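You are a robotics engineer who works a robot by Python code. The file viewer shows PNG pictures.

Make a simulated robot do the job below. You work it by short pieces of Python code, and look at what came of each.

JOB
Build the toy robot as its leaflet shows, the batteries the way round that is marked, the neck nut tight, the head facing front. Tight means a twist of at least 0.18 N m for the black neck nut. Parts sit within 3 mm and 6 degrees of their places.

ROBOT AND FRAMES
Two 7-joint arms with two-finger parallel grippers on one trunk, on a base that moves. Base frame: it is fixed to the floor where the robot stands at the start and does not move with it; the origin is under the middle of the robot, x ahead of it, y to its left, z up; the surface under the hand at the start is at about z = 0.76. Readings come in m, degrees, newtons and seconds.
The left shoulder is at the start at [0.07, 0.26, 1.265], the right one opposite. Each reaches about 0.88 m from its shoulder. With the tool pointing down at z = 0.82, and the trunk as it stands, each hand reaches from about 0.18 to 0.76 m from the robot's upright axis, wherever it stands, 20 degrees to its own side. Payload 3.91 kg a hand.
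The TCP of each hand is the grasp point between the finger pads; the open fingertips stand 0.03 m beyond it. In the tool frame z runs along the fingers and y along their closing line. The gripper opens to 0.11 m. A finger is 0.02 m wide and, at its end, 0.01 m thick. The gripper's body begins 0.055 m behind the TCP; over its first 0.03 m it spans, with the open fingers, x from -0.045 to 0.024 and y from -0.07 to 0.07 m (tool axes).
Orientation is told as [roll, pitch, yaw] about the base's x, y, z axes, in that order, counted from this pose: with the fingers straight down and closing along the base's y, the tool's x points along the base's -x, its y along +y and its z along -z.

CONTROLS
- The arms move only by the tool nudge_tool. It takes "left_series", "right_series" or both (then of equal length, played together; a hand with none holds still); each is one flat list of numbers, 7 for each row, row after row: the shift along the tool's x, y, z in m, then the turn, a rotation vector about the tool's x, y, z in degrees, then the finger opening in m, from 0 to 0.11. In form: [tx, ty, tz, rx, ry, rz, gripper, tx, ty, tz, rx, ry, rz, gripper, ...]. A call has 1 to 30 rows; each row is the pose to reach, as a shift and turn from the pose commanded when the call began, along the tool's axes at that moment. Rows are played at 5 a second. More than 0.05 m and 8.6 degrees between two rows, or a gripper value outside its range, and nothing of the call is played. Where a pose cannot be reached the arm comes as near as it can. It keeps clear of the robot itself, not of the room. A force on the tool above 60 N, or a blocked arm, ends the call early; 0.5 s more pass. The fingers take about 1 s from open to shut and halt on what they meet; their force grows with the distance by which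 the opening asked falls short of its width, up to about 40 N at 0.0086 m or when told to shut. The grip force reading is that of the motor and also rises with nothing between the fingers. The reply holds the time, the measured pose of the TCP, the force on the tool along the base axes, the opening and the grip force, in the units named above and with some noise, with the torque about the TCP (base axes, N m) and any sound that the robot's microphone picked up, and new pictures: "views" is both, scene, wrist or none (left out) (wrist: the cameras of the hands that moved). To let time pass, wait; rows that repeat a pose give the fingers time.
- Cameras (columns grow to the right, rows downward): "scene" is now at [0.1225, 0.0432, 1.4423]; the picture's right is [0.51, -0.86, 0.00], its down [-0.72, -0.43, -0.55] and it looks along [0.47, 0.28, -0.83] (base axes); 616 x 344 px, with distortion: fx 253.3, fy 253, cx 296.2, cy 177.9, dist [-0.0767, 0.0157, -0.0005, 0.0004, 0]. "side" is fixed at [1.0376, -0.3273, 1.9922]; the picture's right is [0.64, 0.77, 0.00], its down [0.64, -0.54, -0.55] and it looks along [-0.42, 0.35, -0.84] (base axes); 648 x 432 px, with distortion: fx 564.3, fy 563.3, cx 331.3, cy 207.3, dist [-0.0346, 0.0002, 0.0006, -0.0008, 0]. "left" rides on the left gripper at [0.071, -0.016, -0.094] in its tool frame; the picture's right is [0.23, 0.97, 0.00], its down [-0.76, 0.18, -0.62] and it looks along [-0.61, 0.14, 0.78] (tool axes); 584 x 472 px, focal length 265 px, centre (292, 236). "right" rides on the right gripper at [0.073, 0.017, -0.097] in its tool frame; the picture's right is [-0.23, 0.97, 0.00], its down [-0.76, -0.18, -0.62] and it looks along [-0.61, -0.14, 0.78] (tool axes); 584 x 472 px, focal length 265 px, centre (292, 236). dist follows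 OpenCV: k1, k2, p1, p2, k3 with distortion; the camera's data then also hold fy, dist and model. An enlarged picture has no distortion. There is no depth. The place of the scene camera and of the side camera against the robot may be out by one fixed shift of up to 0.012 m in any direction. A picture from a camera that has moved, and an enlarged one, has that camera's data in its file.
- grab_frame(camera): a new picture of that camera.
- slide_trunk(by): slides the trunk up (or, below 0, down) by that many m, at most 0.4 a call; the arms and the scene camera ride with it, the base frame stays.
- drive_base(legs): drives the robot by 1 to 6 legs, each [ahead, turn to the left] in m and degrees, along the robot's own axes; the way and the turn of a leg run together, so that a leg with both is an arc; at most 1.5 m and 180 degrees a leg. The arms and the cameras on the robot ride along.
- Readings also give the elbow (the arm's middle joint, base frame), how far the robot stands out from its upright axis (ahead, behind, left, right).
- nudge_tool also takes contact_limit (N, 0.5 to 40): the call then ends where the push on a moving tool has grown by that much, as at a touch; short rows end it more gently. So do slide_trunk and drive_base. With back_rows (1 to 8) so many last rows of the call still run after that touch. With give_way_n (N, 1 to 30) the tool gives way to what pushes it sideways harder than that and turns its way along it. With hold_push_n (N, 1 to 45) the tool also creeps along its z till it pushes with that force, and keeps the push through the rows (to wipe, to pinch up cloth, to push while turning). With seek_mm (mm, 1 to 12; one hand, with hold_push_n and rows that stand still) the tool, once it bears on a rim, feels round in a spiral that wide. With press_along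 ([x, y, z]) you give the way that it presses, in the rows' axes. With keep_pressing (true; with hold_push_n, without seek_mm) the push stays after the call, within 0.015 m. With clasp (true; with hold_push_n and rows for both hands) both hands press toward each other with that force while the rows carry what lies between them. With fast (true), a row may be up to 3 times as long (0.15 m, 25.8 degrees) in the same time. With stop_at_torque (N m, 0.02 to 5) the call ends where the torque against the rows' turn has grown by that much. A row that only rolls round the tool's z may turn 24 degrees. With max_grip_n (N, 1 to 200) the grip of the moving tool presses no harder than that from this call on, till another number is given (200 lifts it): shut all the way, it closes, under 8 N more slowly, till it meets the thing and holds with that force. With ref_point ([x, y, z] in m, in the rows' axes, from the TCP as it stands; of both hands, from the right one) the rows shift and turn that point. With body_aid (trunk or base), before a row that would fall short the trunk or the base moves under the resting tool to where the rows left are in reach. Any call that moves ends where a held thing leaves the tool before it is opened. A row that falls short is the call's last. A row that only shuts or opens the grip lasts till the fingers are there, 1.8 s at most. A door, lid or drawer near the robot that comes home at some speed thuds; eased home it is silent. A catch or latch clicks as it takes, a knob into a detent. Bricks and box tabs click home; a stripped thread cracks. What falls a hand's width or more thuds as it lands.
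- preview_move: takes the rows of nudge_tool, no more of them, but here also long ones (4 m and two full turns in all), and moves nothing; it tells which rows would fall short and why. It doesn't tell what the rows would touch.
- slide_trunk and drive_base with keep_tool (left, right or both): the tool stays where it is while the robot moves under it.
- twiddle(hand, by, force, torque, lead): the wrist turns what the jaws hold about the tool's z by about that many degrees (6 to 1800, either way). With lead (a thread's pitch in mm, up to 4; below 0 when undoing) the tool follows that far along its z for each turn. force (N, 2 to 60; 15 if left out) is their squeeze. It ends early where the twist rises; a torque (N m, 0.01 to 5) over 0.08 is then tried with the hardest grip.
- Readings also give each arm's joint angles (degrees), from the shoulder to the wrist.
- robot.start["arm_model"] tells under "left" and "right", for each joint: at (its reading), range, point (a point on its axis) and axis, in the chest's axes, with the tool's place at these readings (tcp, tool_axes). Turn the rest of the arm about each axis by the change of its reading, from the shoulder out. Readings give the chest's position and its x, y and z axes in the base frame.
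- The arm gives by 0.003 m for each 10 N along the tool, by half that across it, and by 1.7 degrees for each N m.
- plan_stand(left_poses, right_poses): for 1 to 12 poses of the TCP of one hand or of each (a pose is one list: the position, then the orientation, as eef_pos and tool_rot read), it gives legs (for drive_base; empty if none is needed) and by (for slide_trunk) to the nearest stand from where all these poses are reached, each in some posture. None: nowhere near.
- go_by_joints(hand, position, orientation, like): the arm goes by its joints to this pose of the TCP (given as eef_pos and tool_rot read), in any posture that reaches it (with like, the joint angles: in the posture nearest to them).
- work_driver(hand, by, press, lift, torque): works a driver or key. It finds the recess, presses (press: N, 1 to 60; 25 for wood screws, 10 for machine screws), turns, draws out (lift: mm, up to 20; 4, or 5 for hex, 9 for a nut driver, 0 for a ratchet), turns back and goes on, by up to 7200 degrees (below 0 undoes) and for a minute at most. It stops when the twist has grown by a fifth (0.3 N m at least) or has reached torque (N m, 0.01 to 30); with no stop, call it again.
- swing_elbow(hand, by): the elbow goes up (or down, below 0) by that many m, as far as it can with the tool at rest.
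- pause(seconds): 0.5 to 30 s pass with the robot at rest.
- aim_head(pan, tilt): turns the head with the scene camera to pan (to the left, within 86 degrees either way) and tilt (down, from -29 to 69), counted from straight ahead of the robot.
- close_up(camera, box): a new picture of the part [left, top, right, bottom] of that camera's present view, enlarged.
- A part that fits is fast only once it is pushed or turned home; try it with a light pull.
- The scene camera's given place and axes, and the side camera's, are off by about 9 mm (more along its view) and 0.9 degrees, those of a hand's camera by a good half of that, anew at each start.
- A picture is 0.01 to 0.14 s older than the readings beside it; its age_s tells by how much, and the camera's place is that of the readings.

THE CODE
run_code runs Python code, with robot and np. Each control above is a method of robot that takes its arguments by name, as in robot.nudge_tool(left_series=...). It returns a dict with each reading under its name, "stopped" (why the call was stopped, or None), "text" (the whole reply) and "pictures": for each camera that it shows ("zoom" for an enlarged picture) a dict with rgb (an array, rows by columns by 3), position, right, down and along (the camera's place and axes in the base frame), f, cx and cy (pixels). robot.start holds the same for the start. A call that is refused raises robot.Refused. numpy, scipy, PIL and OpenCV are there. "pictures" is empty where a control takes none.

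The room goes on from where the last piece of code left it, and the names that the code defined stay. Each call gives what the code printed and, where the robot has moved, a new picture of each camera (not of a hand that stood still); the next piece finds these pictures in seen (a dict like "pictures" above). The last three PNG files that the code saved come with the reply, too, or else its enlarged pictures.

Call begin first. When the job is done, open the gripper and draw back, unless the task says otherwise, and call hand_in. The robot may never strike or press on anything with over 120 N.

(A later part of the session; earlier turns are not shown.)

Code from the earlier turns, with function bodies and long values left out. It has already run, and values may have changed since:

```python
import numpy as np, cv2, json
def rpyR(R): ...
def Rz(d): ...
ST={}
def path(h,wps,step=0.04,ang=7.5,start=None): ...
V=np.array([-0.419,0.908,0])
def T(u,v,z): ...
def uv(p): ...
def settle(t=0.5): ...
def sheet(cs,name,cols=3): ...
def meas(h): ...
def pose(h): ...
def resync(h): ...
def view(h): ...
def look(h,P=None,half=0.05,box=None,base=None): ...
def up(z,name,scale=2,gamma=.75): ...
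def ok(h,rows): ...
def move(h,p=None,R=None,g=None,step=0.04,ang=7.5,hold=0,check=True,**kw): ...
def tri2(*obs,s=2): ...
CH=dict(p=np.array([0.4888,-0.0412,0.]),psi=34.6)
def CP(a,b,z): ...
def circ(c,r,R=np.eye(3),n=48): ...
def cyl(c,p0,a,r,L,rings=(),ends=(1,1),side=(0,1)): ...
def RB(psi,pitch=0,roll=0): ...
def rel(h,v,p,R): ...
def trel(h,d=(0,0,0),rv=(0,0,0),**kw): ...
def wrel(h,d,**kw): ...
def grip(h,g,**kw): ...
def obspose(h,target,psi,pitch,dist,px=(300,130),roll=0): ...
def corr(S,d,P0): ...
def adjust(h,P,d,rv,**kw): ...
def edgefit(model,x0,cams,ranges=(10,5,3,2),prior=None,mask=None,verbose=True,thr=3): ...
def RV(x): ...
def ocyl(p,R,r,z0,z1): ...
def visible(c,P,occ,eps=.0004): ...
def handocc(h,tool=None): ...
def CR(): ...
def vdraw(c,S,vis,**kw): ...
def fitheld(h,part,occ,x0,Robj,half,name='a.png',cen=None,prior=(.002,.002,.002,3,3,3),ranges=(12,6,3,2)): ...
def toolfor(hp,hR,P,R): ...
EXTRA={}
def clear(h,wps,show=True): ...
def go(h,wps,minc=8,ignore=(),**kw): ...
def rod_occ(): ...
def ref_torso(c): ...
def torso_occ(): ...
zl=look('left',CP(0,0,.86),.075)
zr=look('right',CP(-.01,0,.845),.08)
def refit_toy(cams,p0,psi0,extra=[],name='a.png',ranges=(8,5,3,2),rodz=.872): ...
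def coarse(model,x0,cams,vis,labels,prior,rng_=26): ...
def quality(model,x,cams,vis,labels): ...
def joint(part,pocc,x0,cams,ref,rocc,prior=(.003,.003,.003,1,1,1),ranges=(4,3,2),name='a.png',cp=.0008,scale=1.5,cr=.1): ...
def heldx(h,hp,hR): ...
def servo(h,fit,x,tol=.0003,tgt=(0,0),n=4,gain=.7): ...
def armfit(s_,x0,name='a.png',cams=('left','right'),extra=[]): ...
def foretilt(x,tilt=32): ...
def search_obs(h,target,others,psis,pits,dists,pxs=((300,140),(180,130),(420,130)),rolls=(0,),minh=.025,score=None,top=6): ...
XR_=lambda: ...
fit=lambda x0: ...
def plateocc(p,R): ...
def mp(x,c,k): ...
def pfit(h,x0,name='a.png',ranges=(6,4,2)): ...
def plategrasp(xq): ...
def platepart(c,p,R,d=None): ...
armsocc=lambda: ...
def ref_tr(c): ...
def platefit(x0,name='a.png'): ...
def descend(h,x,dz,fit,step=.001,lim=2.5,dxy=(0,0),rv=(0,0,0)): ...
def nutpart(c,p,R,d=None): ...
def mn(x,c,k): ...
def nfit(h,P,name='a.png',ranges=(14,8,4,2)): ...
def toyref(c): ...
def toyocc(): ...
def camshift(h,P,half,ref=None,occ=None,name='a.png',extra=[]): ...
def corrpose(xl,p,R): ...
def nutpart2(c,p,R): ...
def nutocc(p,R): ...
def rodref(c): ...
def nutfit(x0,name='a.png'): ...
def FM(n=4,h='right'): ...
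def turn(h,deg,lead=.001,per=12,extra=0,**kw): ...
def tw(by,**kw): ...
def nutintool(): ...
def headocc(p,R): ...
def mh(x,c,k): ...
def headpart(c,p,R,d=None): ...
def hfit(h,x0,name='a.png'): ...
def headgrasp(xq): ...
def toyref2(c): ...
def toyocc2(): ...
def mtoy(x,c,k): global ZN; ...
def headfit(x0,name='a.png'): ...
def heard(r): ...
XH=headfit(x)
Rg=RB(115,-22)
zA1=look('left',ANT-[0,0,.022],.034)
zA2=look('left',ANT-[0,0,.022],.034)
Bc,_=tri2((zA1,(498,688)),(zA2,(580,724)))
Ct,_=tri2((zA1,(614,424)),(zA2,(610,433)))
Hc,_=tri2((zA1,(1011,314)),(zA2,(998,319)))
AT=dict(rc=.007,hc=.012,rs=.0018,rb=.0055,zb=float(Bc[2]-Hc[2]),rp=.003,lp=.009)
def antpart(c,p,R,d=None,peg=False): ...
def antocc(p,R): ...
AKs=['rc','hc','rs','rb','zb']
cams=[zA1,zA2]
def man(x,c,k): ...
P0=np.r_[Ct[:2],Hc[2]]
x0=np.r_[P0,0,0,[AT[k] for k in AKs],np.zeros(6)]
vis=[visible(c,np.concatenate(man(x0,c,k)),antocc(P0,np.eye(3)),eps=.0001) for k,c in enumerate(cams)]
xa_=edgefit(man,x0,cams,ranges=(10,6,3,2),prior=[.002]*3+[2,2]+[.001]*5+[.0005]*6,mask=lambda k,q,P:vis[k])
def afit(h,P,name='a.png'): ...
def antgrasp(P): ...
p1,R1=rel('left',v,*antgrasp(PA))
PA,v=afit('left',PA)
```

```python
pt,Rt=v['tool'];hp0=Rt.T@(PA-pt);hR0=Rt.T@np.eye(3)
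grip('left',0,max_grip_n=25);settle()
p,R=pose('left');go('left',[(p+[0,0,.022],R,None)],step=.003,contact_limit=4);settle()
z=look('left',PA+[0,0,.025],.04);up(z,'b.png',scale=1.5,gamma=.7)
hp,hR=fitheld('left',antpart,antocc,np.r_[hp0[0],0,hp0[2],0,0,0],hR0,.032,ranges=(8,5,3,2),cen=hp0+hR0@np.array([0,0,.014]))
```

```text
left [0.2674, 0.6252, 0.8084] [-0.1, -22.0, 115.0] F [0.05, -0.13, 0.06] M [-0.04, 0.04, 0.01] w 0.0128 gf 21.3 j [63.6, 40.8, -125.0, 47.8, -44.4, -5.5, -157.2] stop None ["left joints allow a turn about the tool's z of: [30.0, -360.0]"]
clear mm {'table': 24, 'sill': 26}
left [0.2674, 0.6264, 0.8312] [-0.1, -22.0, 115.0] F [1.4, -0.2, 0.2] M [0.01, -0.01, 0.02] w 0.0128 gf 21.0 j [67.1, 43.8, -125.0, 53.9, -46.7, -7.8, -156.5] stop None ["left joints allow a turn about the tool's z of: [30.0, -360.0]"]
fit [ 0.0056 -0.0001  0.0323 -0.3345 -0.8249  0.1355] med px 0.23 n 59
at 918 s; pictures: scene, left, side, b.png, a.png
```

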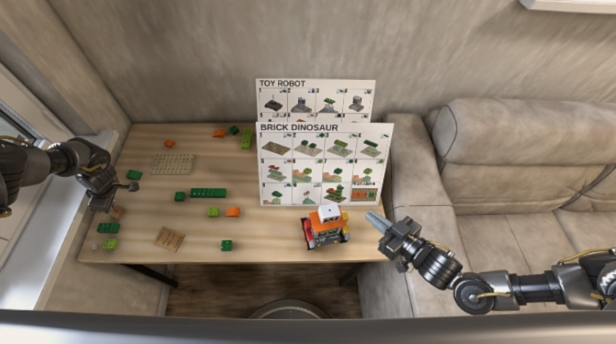

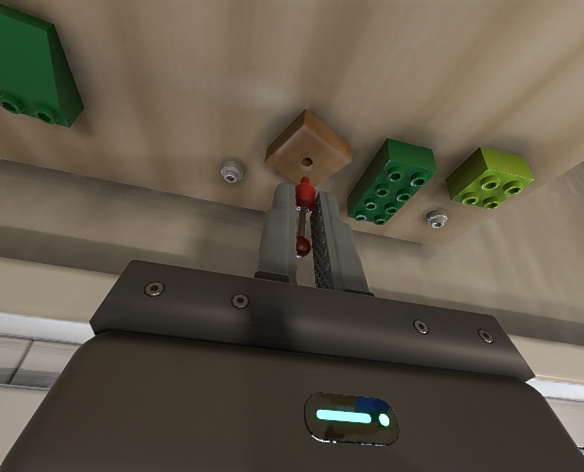

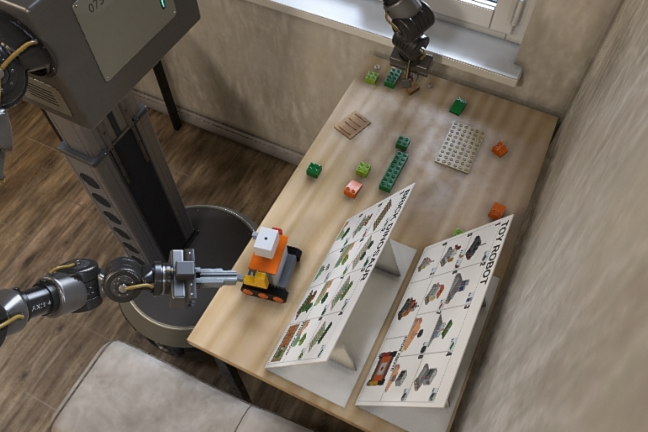

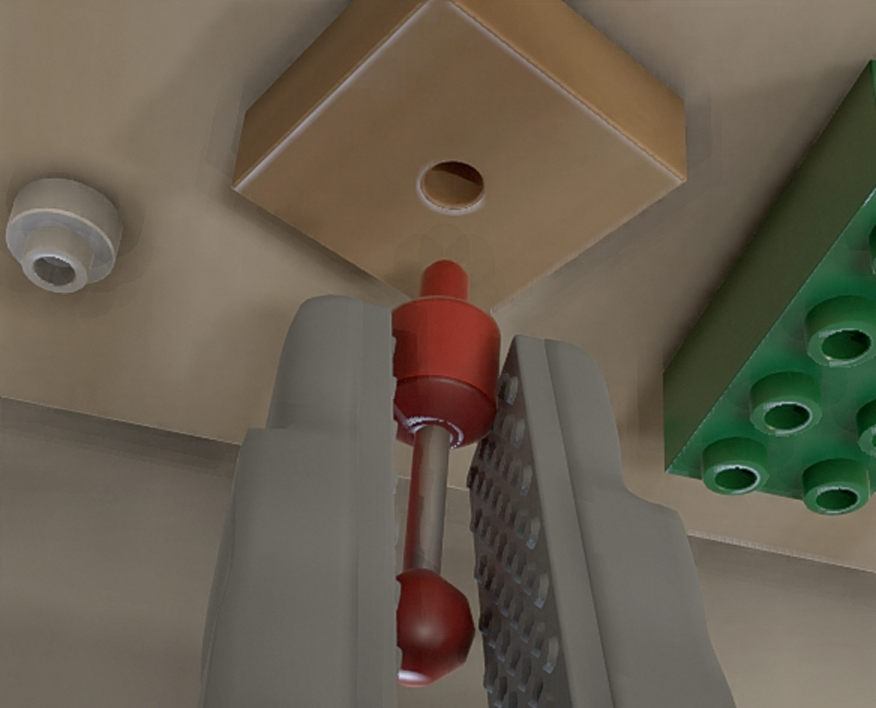

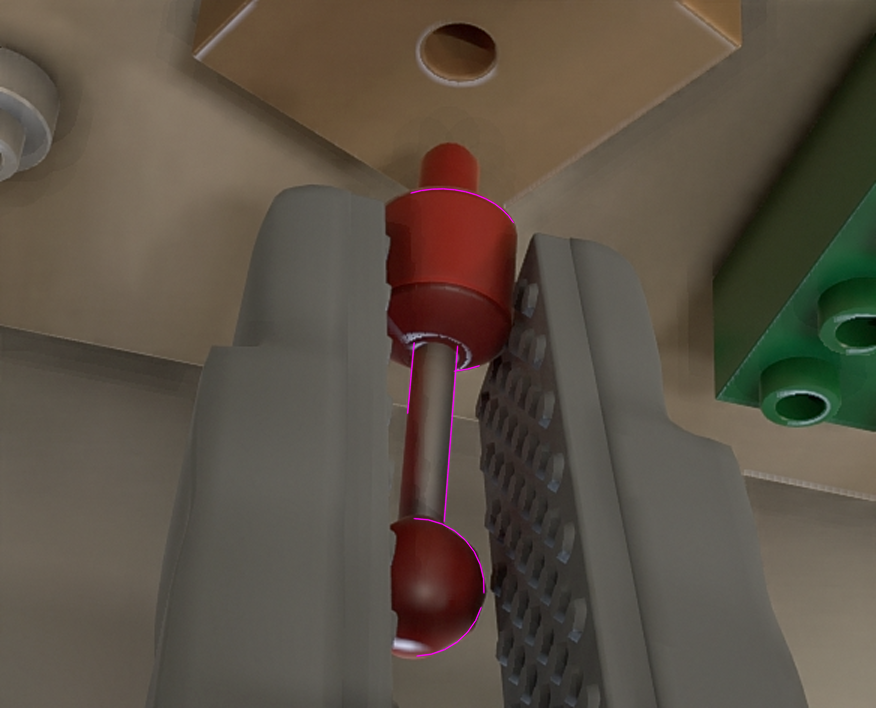

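```python
hR=hR0.copy();hp=np.array([.0055,0,.0328])
p,R=pose('left')
go('left',[(p-.06*R[:,2],R,None),(T(.45,.30,.96),RB(160,-20),None),(T(.43,.15,1.0),RB(230,-20),None)]);settle()
pi_,Ri_=toolfor(hp,hR,CP(XH[0],XH[1],.965),Rz(190))
print(pi_,rpyR(Ri_))
go('left',[(T(.42,0,1.03),Ri_,None),(pi_+[0,0,.02],Ri_,None),(pi_,Ri_,None)]);settle()
others=[(pi_,Ri_,.013),(pi_-[0,0,.032],Ri_,.04)]
res=search_obs('right',CP(0,0,.945),others,range(30,81,10),(-45,-55,-62),(.18,.2,.22,.24),pxs=((400,130),(430,150)),score=lambda c:abs(c[0])/(c@c)*(1 if c[2]>.035 else .5))
for i,(pO,RO,q) in enumerate(res):
    w=[(pO-.03*RO[:,2],RO,None),(pO,RO,None)]
    print(i,uv(pO),clear('right',w,show=False),ok('right',path('right',w)))
```

```text
clear mm {}
left [0.3287, 0.3163, 0.9991] [0.0, -19.9, -130.0] F [-0.2, 0.1, 0.0] M [-0.01, -0.02, 0.02] w 0.0128 gf 20.7 j [84.4, 44.2, -110.5, 102.9, -68.8, 10.6, -5.2] stop None ["left joints allow a turn about the tool's z of: [170.0, -180.0]"]
[ 0.4872 -0.0427  0.9975] [ -0.0347 -21.981  -55.0368]
clear mm {}
left [0.4852, -0.0413, 0.9964] [0.3, -22.1, -55.5] F [0.2, 0.9, 0.2] M [-0.02, 0.01, 0.02] w 0.0128 gf 20.5 j [73.7, 0.6, -98.6, 95.6, -60.1, -22.3, 99.1] stop None ["left joints allow a turn about the tool's z of: [290.0, -80.0]"]
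3.31 (50, -55, 0.24, (430, 150), 0) hd 0.053 cam [-0.191 -0.141  0.037] [ 19.  61. -81. 131.  29. -40.  40.] elb [ 0.13 -0.71  1.19]
3.28 (60, -55, 0.22, (400, 130), 0) hd 0.032 cam [-0.159 -0.143  0.053] [ 30.  61. -83. 129.  11. -36.  51.] elb [ 0.16 -0.72  1.21]
3.01 (60, -55, 0.24, (400, 130), 0) hd 0.051 cam [-0.173 -0.156  0.058] [-12.  38.  -8. 131. -41. -35.  48.] elb [ 0.02 -0.62  1.09]
2.99 (70, -55, 0.2, (400, 130), 0) hd 0.028 cam [-0.12  -0.153  0.048] [ 38.  59. -83. 122.  -3. -26.  56.] elb [ 0.19 -0.71  1.22]
2.93 (60, -45, 0.22, (430, 150), 0) hd 0.036 cam [-0.142 -0.154  0.069] [ 16.  53. -44. 127. -34. -42.  68.] elb [ 0.14 -0.69  1.16]
2.84 (60, -55, 0.24, (430, 150), 0) hd 0.062 cam [-0.163 -0.172  0.037] [-13.  33.  -3. 125. -45. -31.  43.] elb [ 0.02 -0.6   1.07]
0 [ 0.3859 -0.3825  0.9853] {} True
1 [ 0.4089 -0.3581  1.0009] {} True
2 [ 0.397  -0.3734  1.0057] {} True
3 [ 0.4369 -0.3421  0.9961] {} True
4 [ 0.4265 -0.3665  0.9944] {} True
5 [ 0.4094 -0.3874  0.9853] {} True
at 928 s; pictures: scene, left, side
```

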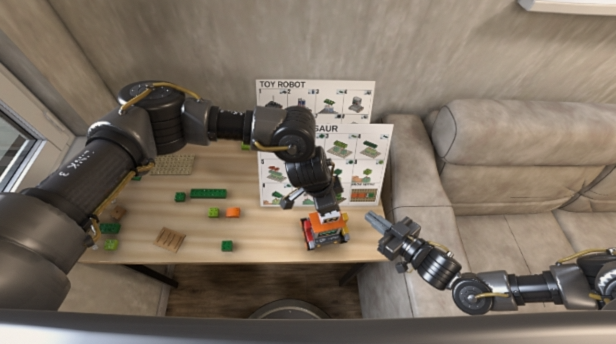

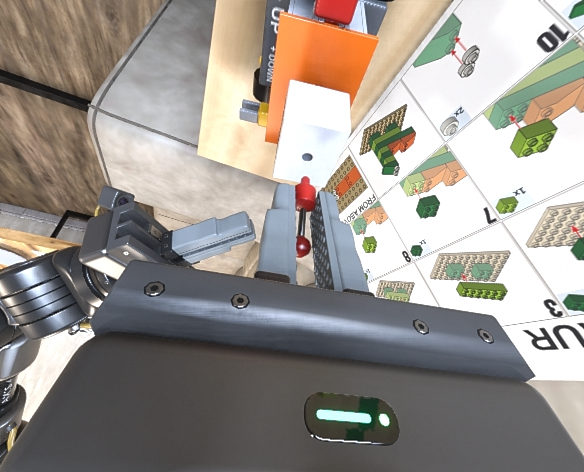

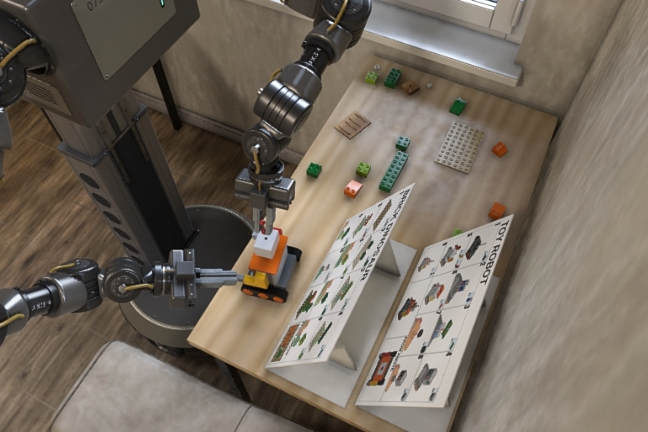

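```python
pO,RO,q=res[0]
go('right',[(pO-.03*RO[:,2],RO,None),(pO,RO,None)]);settle();resync('right')
HPOSE=lambda:(CP(*XH[:3]),CR()@RV(XH[3:6]))
def headref(c): return headpart(c,*HPOSE())
def antp(c,p,R): return antpart(c,p,R,peg=True)
AT.update(lp=.0095,rp=.003)
def antfit(x0,name='a.png'):
    return joint(antp,antocc,x0,[look('left',CP(0,0,(x0[2]+.945)/2),.038),look('right',CP(0,0,(x0[2]+.935)/2),.04)],headref,headocc(*HPOSE())+toyocc2(),prior=(.003,.003,.003,1,1,.01),name=name)
def antx():
    pt,Rt=meas('left');a=CR().T@Rt@hR[:,2];return np.r_[CR().T@(pt+Rt@hp-CH['p']),np.degrees(-a[1]),np.degrees(a[0]),0]
x=antx();print(x)
r=adjust('left',CP(*x[:3]),(XH[0]-x[0],XH[1]-x[1],.952-x[2]),(0,0,0),step=.005,contact_limit=2.5);settle()
x=antfit(antx())
```

```text
clear mm {}
right [0.511, -0.184, 0.9852] [0.1, -54.9, 50.0] F [-0.4, -0.1, -0.6] M [0.01, 0.01, -0.02] w 0.0034 gf 0.0 j [36.1, 59.9, -105.6, 130.7, 41.2, -40.7, 40.1] stop None ["right joints allow a turn about the tool's z of: [130.0, -210.0]"]
[-0.0004  0.0023  0.9636  0.0813 -0.2176  0.    ]
left [0.4875, -0.045, 0.9856] [0.2, -21.9, -55.0] F [1.1, -0.3, 0.2] M [0.0, -0.02, -0.01] w 0.0128 gf 20.6 j [72.5, 0.2, -99.2, 93.9, -59.1, -22.9, 97.9] stop None ["left joints allow a turn about the tool's z of: [290.0, -80.0]"]
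pose mm [ -0.31  -2.32 951.79] deg [ 0.29 -0.17  0.  ] cam [[-0.2, 0.1, 0.3], [0.4, -0.4, -1.0]] q [1.0, 0.86, 0.75, 0.94]
at 931 s; pictures: scene, right, left, side, a.png
```

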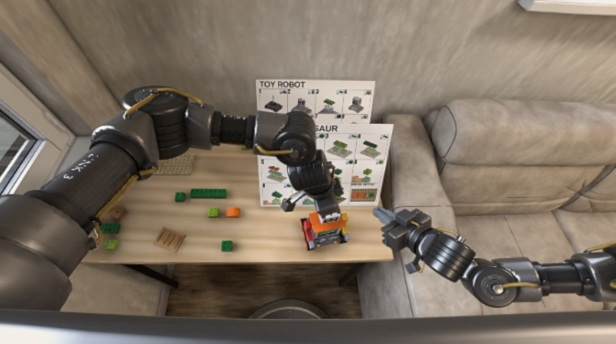

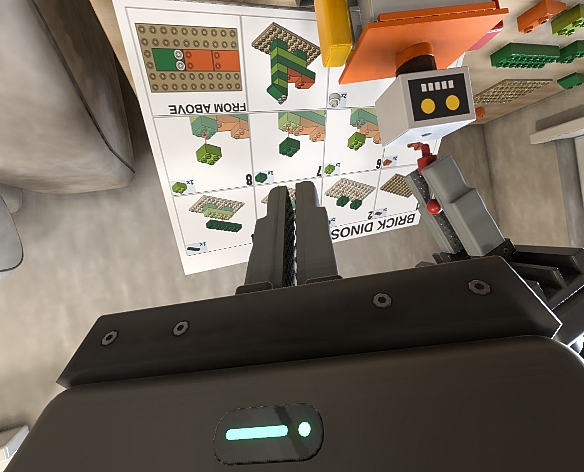

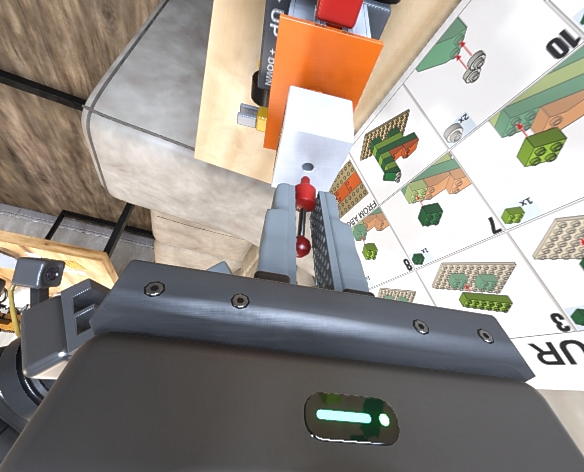

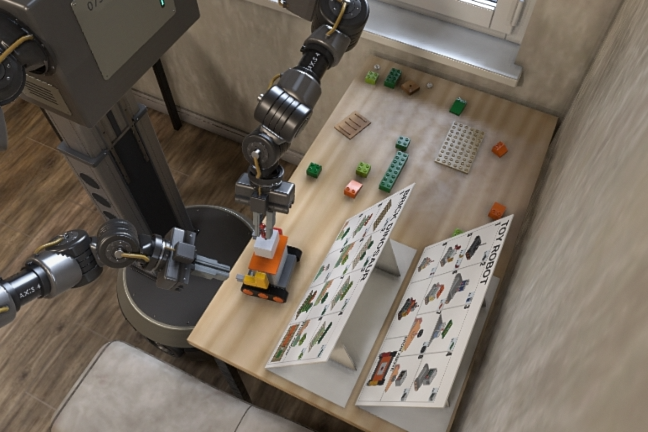

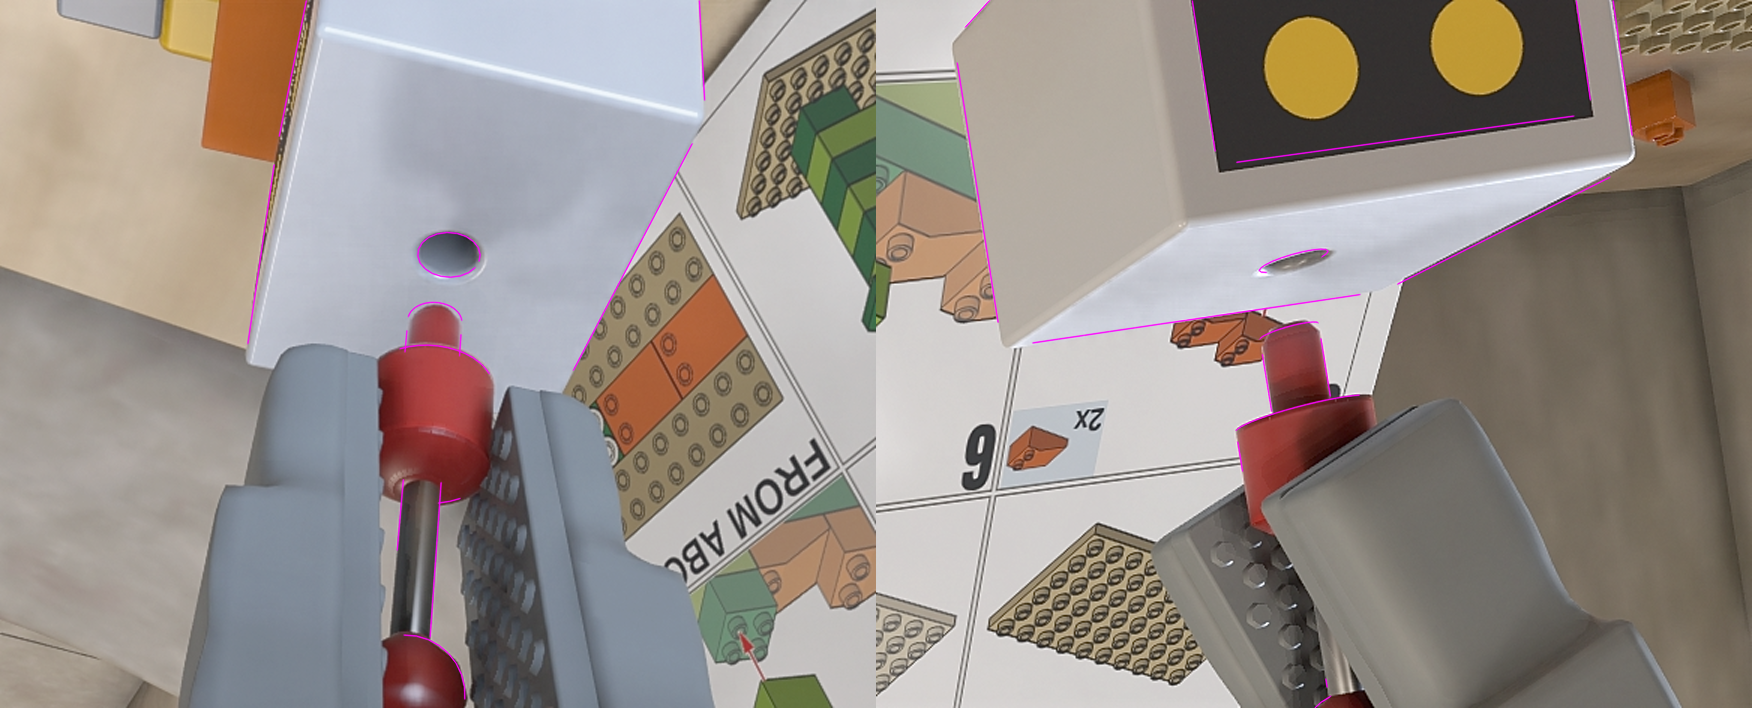

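```python
tg=XH[:2].copy()
x,r=descend('left',x,x[2]-.9468,antfit,dxy=(tg-x[:2])*.9,step=.002)
x=servo('left',antfit,x,tol=.00035,tgt=tg,n=4)
if np.hypot(*(x[:2]-tg))<.0007: x,r=descend('left',x,.007,antfit,dxy=(tg-x[:2])*.6)
```

```text
free F [-0.09, -0.09, 0.05] M [0.05, -0.01, 0.01] []
pose mm [  0.62   0.16 947.6 ] deg [-0.43 -0.01 -0.  ] cam [[-0.6, 0.5, 0.3], [0.3, -0.8, -1.1]] q [1.0, 0.87, 0.72, 0.9]
free F [-0.22, -0.31, -0.14] M [-0.03, -0.01, -0.04] []
pose mm [  0.05  -0.07 940.3 ] deg [ 0.36 -0.39 -0.  ] cam [[-0.4, 0.6, -0.2], [0.2, -0.8, -0.7]] q [0.96, 0.94, 0.83, 0.98]
at 935 s; pictures: scene, left, side, a.png
```

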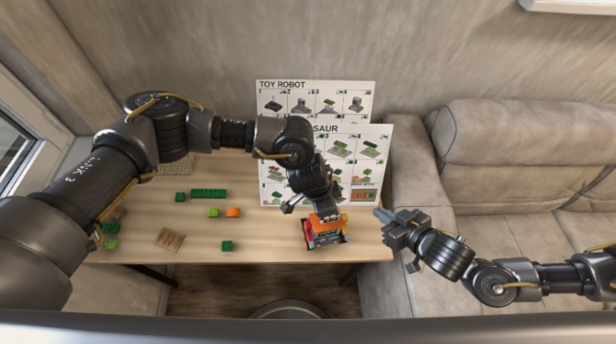

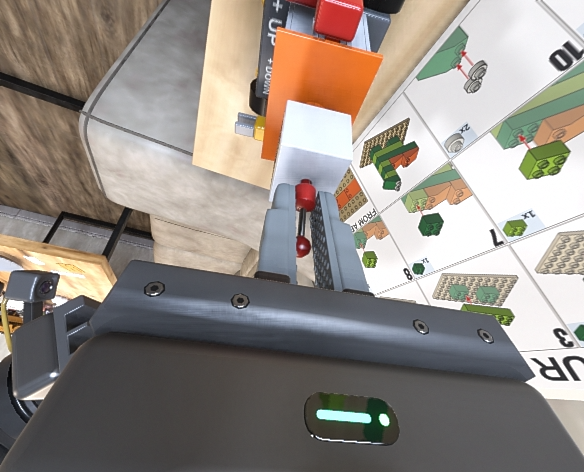

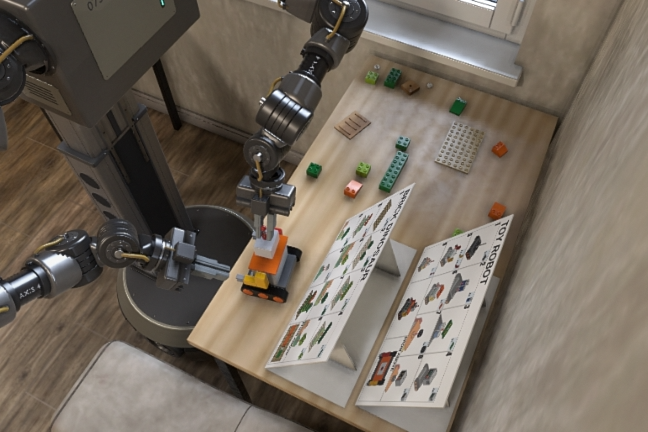

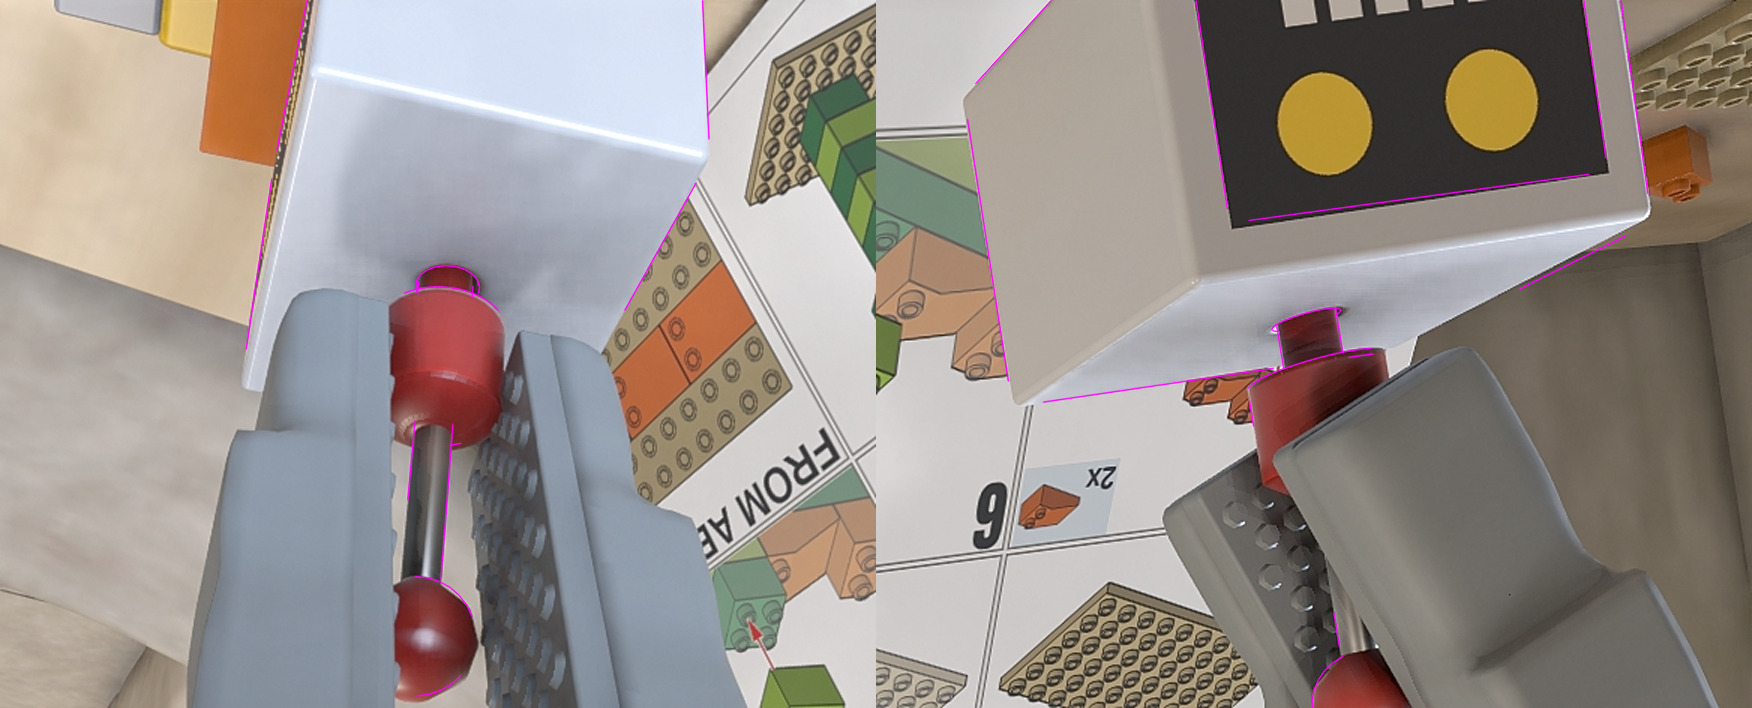

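```python
x,r=descend('left',x,.007,antfit,dxy=(tg-x[:2])*.6,lim=3.5);print(heard(r))
```

```text
left [0.4879, -0.0432, 0.9689] [0.1, -21.9, -55.0] F [0.2, -1.3, 0.1] M [-0.06, -0.01, 0.02] w 0.0127 gf 23.6 j [70.7, 0.5, -100.0, 92.3, -57.3, -23.6, 95.4] stop stopped in row 8 (left hand): the force on the tool changed by as much as was asked; the commanded pose now lies on the row's line, as far along as the tool got ["left joints allow a turn about the tool's z of: [290.0, -90.0]", 'heard: snap', "stopped in row 8 (left hand): the force on the tool changed by as much as was asked; the commanded pose now lies on the row's line, as far along as the tool got"]
stop F [-0.31, -0.11, 0.43] M [-0.06, 0.0, 0.03] []
pose mm [  0.27   0.31 934.8 ] deg [0.18 0.02 0.  ] cam [[0.6, -0.6, 1.0], [0.5, -0.8, -0.7]] q [0.9, 0.94, 0.79, 0.92]
['heard: snap']
at 938 s; pictures: scene, left, side, a.png
```

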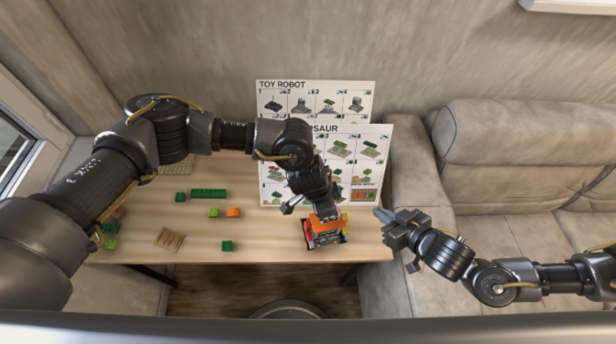

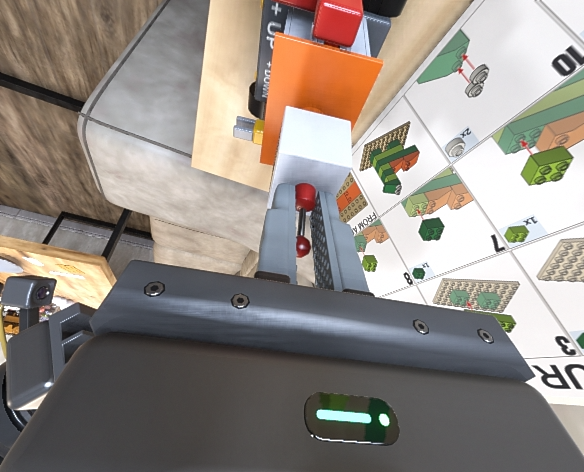

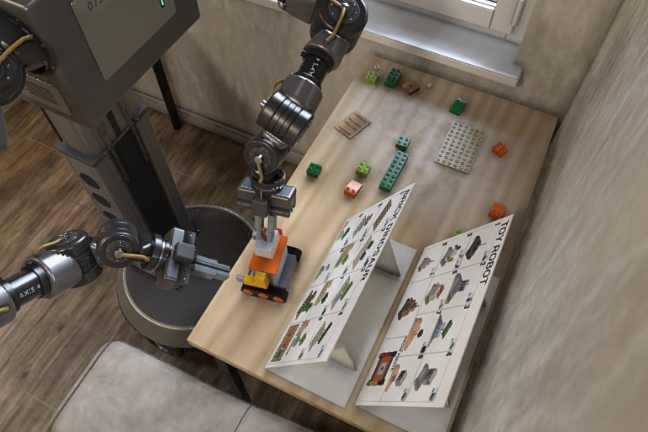

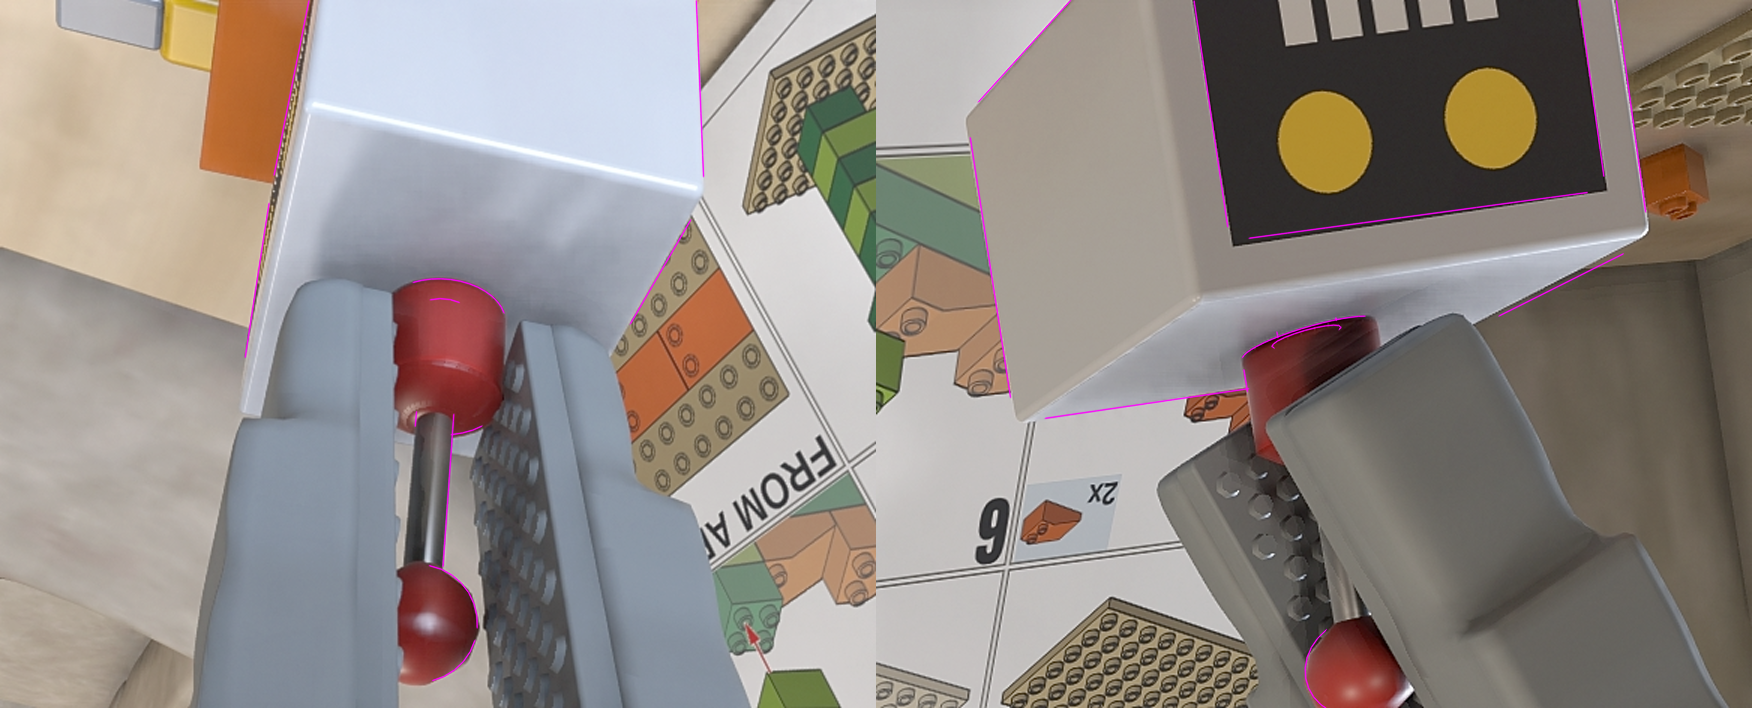

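```python
r=wrel('left',(0,0,-.0012),check=False,free=False,quiet=True,contact_limit=6);settle();print(ST['left_mean force'],heard(r))
for i in range(6):
    Fz=ST['left_mean force'][2]
    if Fz<-1.0: break
    r=wrel('left',(0,0,min(.002,max(.0004,(Fz+1.2)*.00025))),check=False,free=False,quiet=True);settle();print(ST['left_mean force'],heard(r))
x=antfit(x,name='b.png')
wrel('left',(0,0,-.0003),check=False,free=False,quiet=True);settle()
grip('left',.036);settle()
trel('left',(0,0,-.07),step=.01);settle()
x=antfit(x)
```

```text
[-0.29, -0.05, 3.31] []
[0.0, -0.01, 3.06] []
[-0.34, -0.16, 0.3] []
[-0.63, 0.21, -2.49] []
pose mm [  0.28   0.26 934.85] deg [ 0.24 -0.04  0.  ] cam [[0.4, -0.2, 1.3], [0.3, -0.8, -0.8]] q [1.0, 0.95, 0.81, 0.97]
left [0.4881, -0.0434, 0.9688] [0.1, -21.9, -55.1] F [-0.06, -0.09, -0.11] M [-0.01, 0.01, 0.0] w 0.0365 gf 0.0 j [70.7, 0.5, -99.9, 92.2, -57.4, -23.6, 95.4] stop None ["left joints allow a turn about the tool's z of: [290.0, -90.0]"]
left [0.472, -0.0214, 1.0333] [0.1, -22.0, -55.0] F [-0.1, -0.6, -0.1] M [-0.01, -0.01, 0.0] w 0.0365 gf 0.0 j [76.7, 4.3, -95.1, 103.8, -65.4, -21.5, 105.1] stop None ["left joints allow a turn about the tool's z of: [300.0, -70.0]"]
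pose mm [  0.08   0.07 935.31] deg [ 0.35 -0.02  0.  ] cam [[0.7, -0.8, -0.6], [0.5, -0.9, -1.1]] q [1.0, 1.0, 0.79, 0.94]
at 947 s; pictures: scene, left, side, b.png, a.png
```

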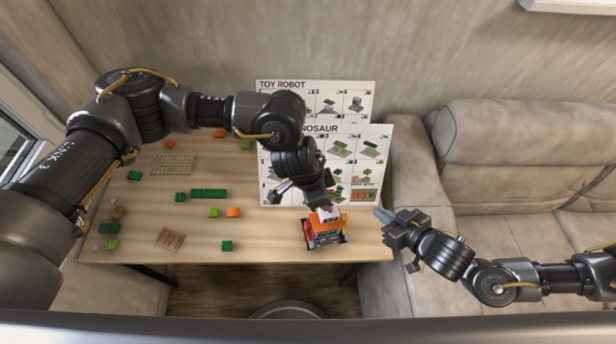

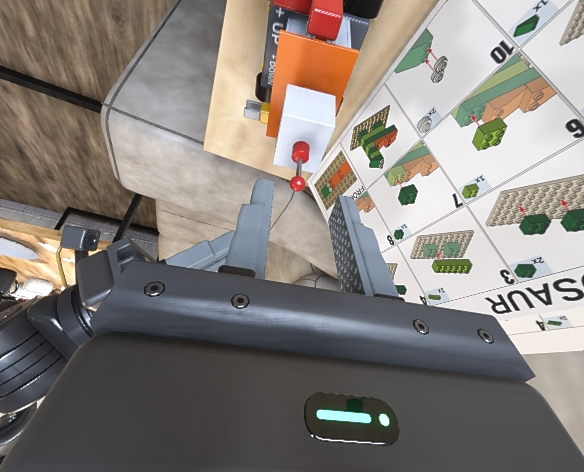

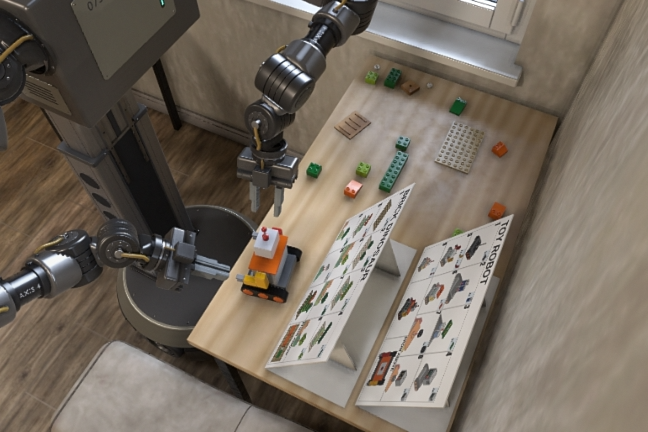

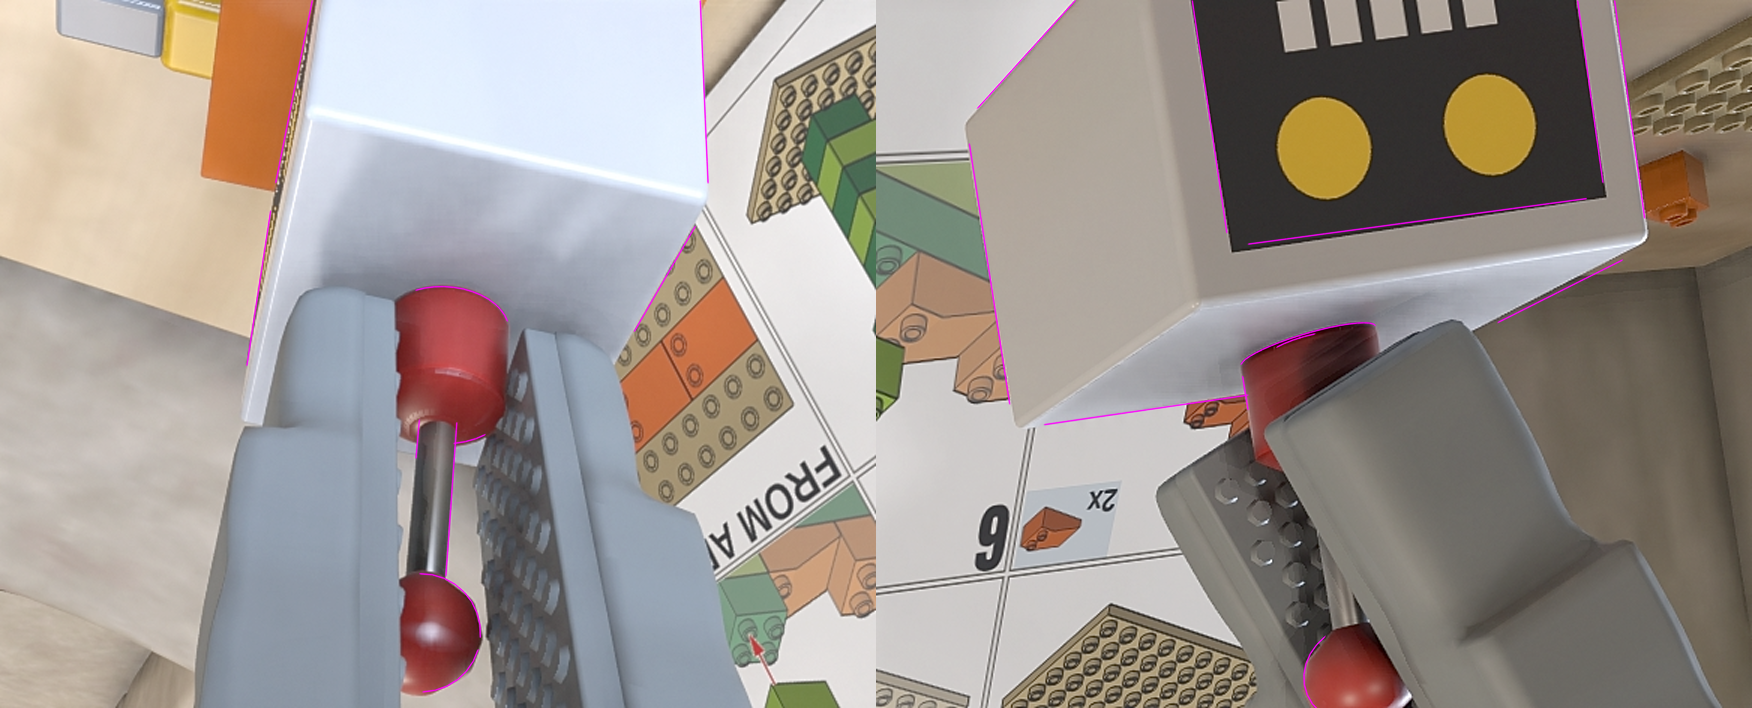

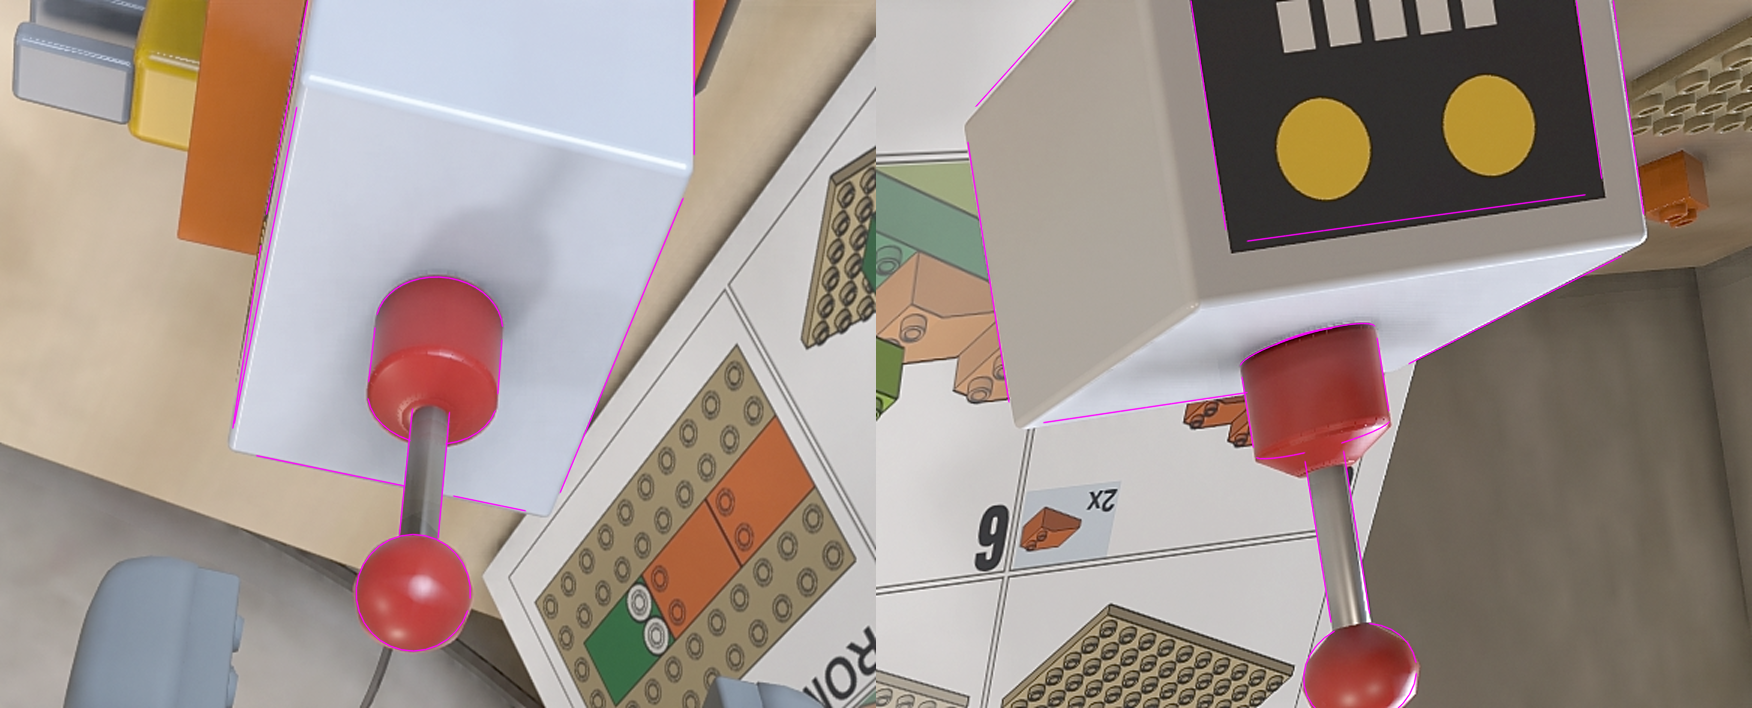

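```python
EXTRA['ant']=(CP(0,0,0),CR(),(-.008,-.008,.93),(.008,.008,.98))
p,R=pose('left')
pO,RO=obspose('left',CP(0,0,.86),-45,-35,.36,px=(300,120));print(uv(pO))
go('left',[(p+[0,0,.02]+.04*V,R,None),(pO,RO,.11)]);settle()
pO,RO=obspose('right',CP(0,0,.865),62,-48,.36,px=(300,110));print(uv(pO))
p,R=pose('right');go('right',[(p-.04*R[:,2],R,None),(pO,RO,.11)]);settle()
zl=look('left',CP(0,0,.865),.125);zr=look('right',CP(0,0,.865),.125)
sheet([cv2.resize(z['rgb'][::-1,::-1].copy(),None,fx=1.5,fy=1.5,interpolation=cv2.INTER_CUBIC) for z in(zl,zr)],'a.png',2)
s0=robot.start['pictures']['side']['rgb'];s1=robot.grab_frame(camera='side')['pictures']['side']['rgb']
sheet([cv2.resize(s_[40:432,170:570],None,fx=2.2,fy=2.2,interpolation=cv2.INTER_CUBIC) for s_ in(s0,s1)],'b.png',2)
```

```text
[ 0.3702 -0.1158  1.0518]
clear mm {}
left [0.3838, 0.052, 1.053] [0.0, -35.1, -45.2] F [0.1, 0.2, 0.2] M [0.0, 0.0, -0.01] w 0.1098 gf 0.0 j [70.8, 25.8, -93.8, 133.2, -58.7, -39.9, 112.4] stop None ["left joints allow a turn about the tool's z of: [280.0, -60.0]"]
[ 0.2815 -0.3684  1.0281]
clear mm {}
PREVIEW right hand would fall short: row 3, 4 (row 3: joint 4 at its end (1 is at the shoulder); short by 0.007 m and 1.0 degrees; the last pose is in reach with the trunk moved by -0.5 m; with body_aid the robot looks for a place from which the rows are in reach)
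Traceback (most recent call last):
  File "code196", line 6, in <module>
    p,R=pose('right');go('right',[(p-.04*R[:,2],R,None),(pO,RO,.11)]);settle()
                      ~~^^^^^^^^^^^^^^^^^^^^^^^^^^^^^^^^^^^^^^^^^^^^^
  File "code79", line 5, in go
    return moves(h,wps,**kw)
  File "code27", line 13, in moves
    if check and not ok(h,rows): raise RuntimeError('not reachable')
                                 ^^^^^^^^^^^^^^^^^^^^^^^^^^^^^^^^^^^
RuntimeError: not reachable
at 949 s; pictures: scene, left, side
```

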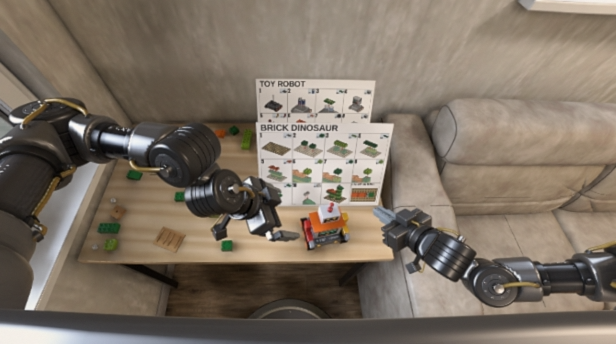

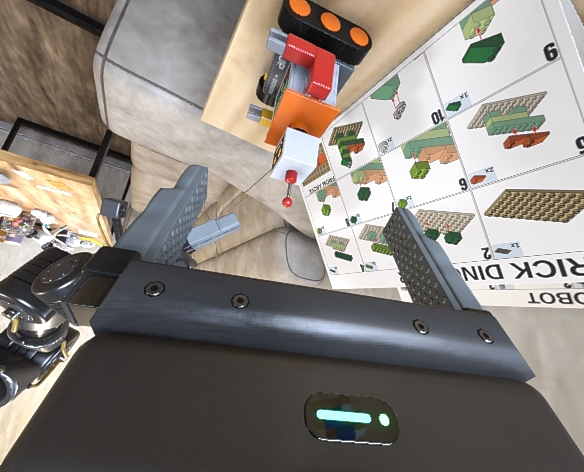

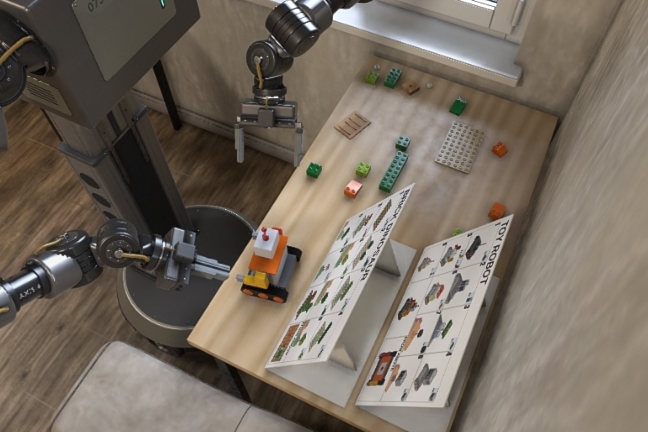

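```python
pO,RO=obspose('right',CP(0,0,.865),68,-52,.33,px=(300,110));print(uv(pO))
p,R=pose('right');go('right',[(p-.03*R[:,2],R,None),(pO,RO,.11)],hold=3);settle()
zl=look('left',CP(0,0,.865),.125);zr=look('right',CP(0,0,.865),.125)
sheet([cv2.resize(z['rgb'][::-1,::-1].copy(),None,fx=1.5,fy=1.5,interpolation=cv2.INTER_CUBIC) for z in(zl,zr)],'a.png',2)
s0=robot.start['pictures']['side']['rgb'];s1=robot.grab_frame(camera='side')['pictures']['side']['rgb']
sheet([cv2.resize(s_[40:432,170:570],None,fx=2.2,fy=2.2,interpolation=cv2.INTER_CUBIC) for s_ in(s0,s1)],'b.png',2)
```

```text
[ 0.307  -0.3722  1.002 ]
clear mm {}
right [0.4342, -0.2094, 1.0016] [0.1, -51.9, 67.6] F [-0.58, 0.31, -0.16] M [0.0, -0.01, 0.01] w 0.1097 gf 0.1 j [37.0, 69.7, -109.4, 138.8, 26.9, -31.0, 36.1] stop None ["right joints allow a turn about the tool's z of: [130.0, -200.0]"]
at 951 s; pictures: scene, right, side, a.png, b.png
```

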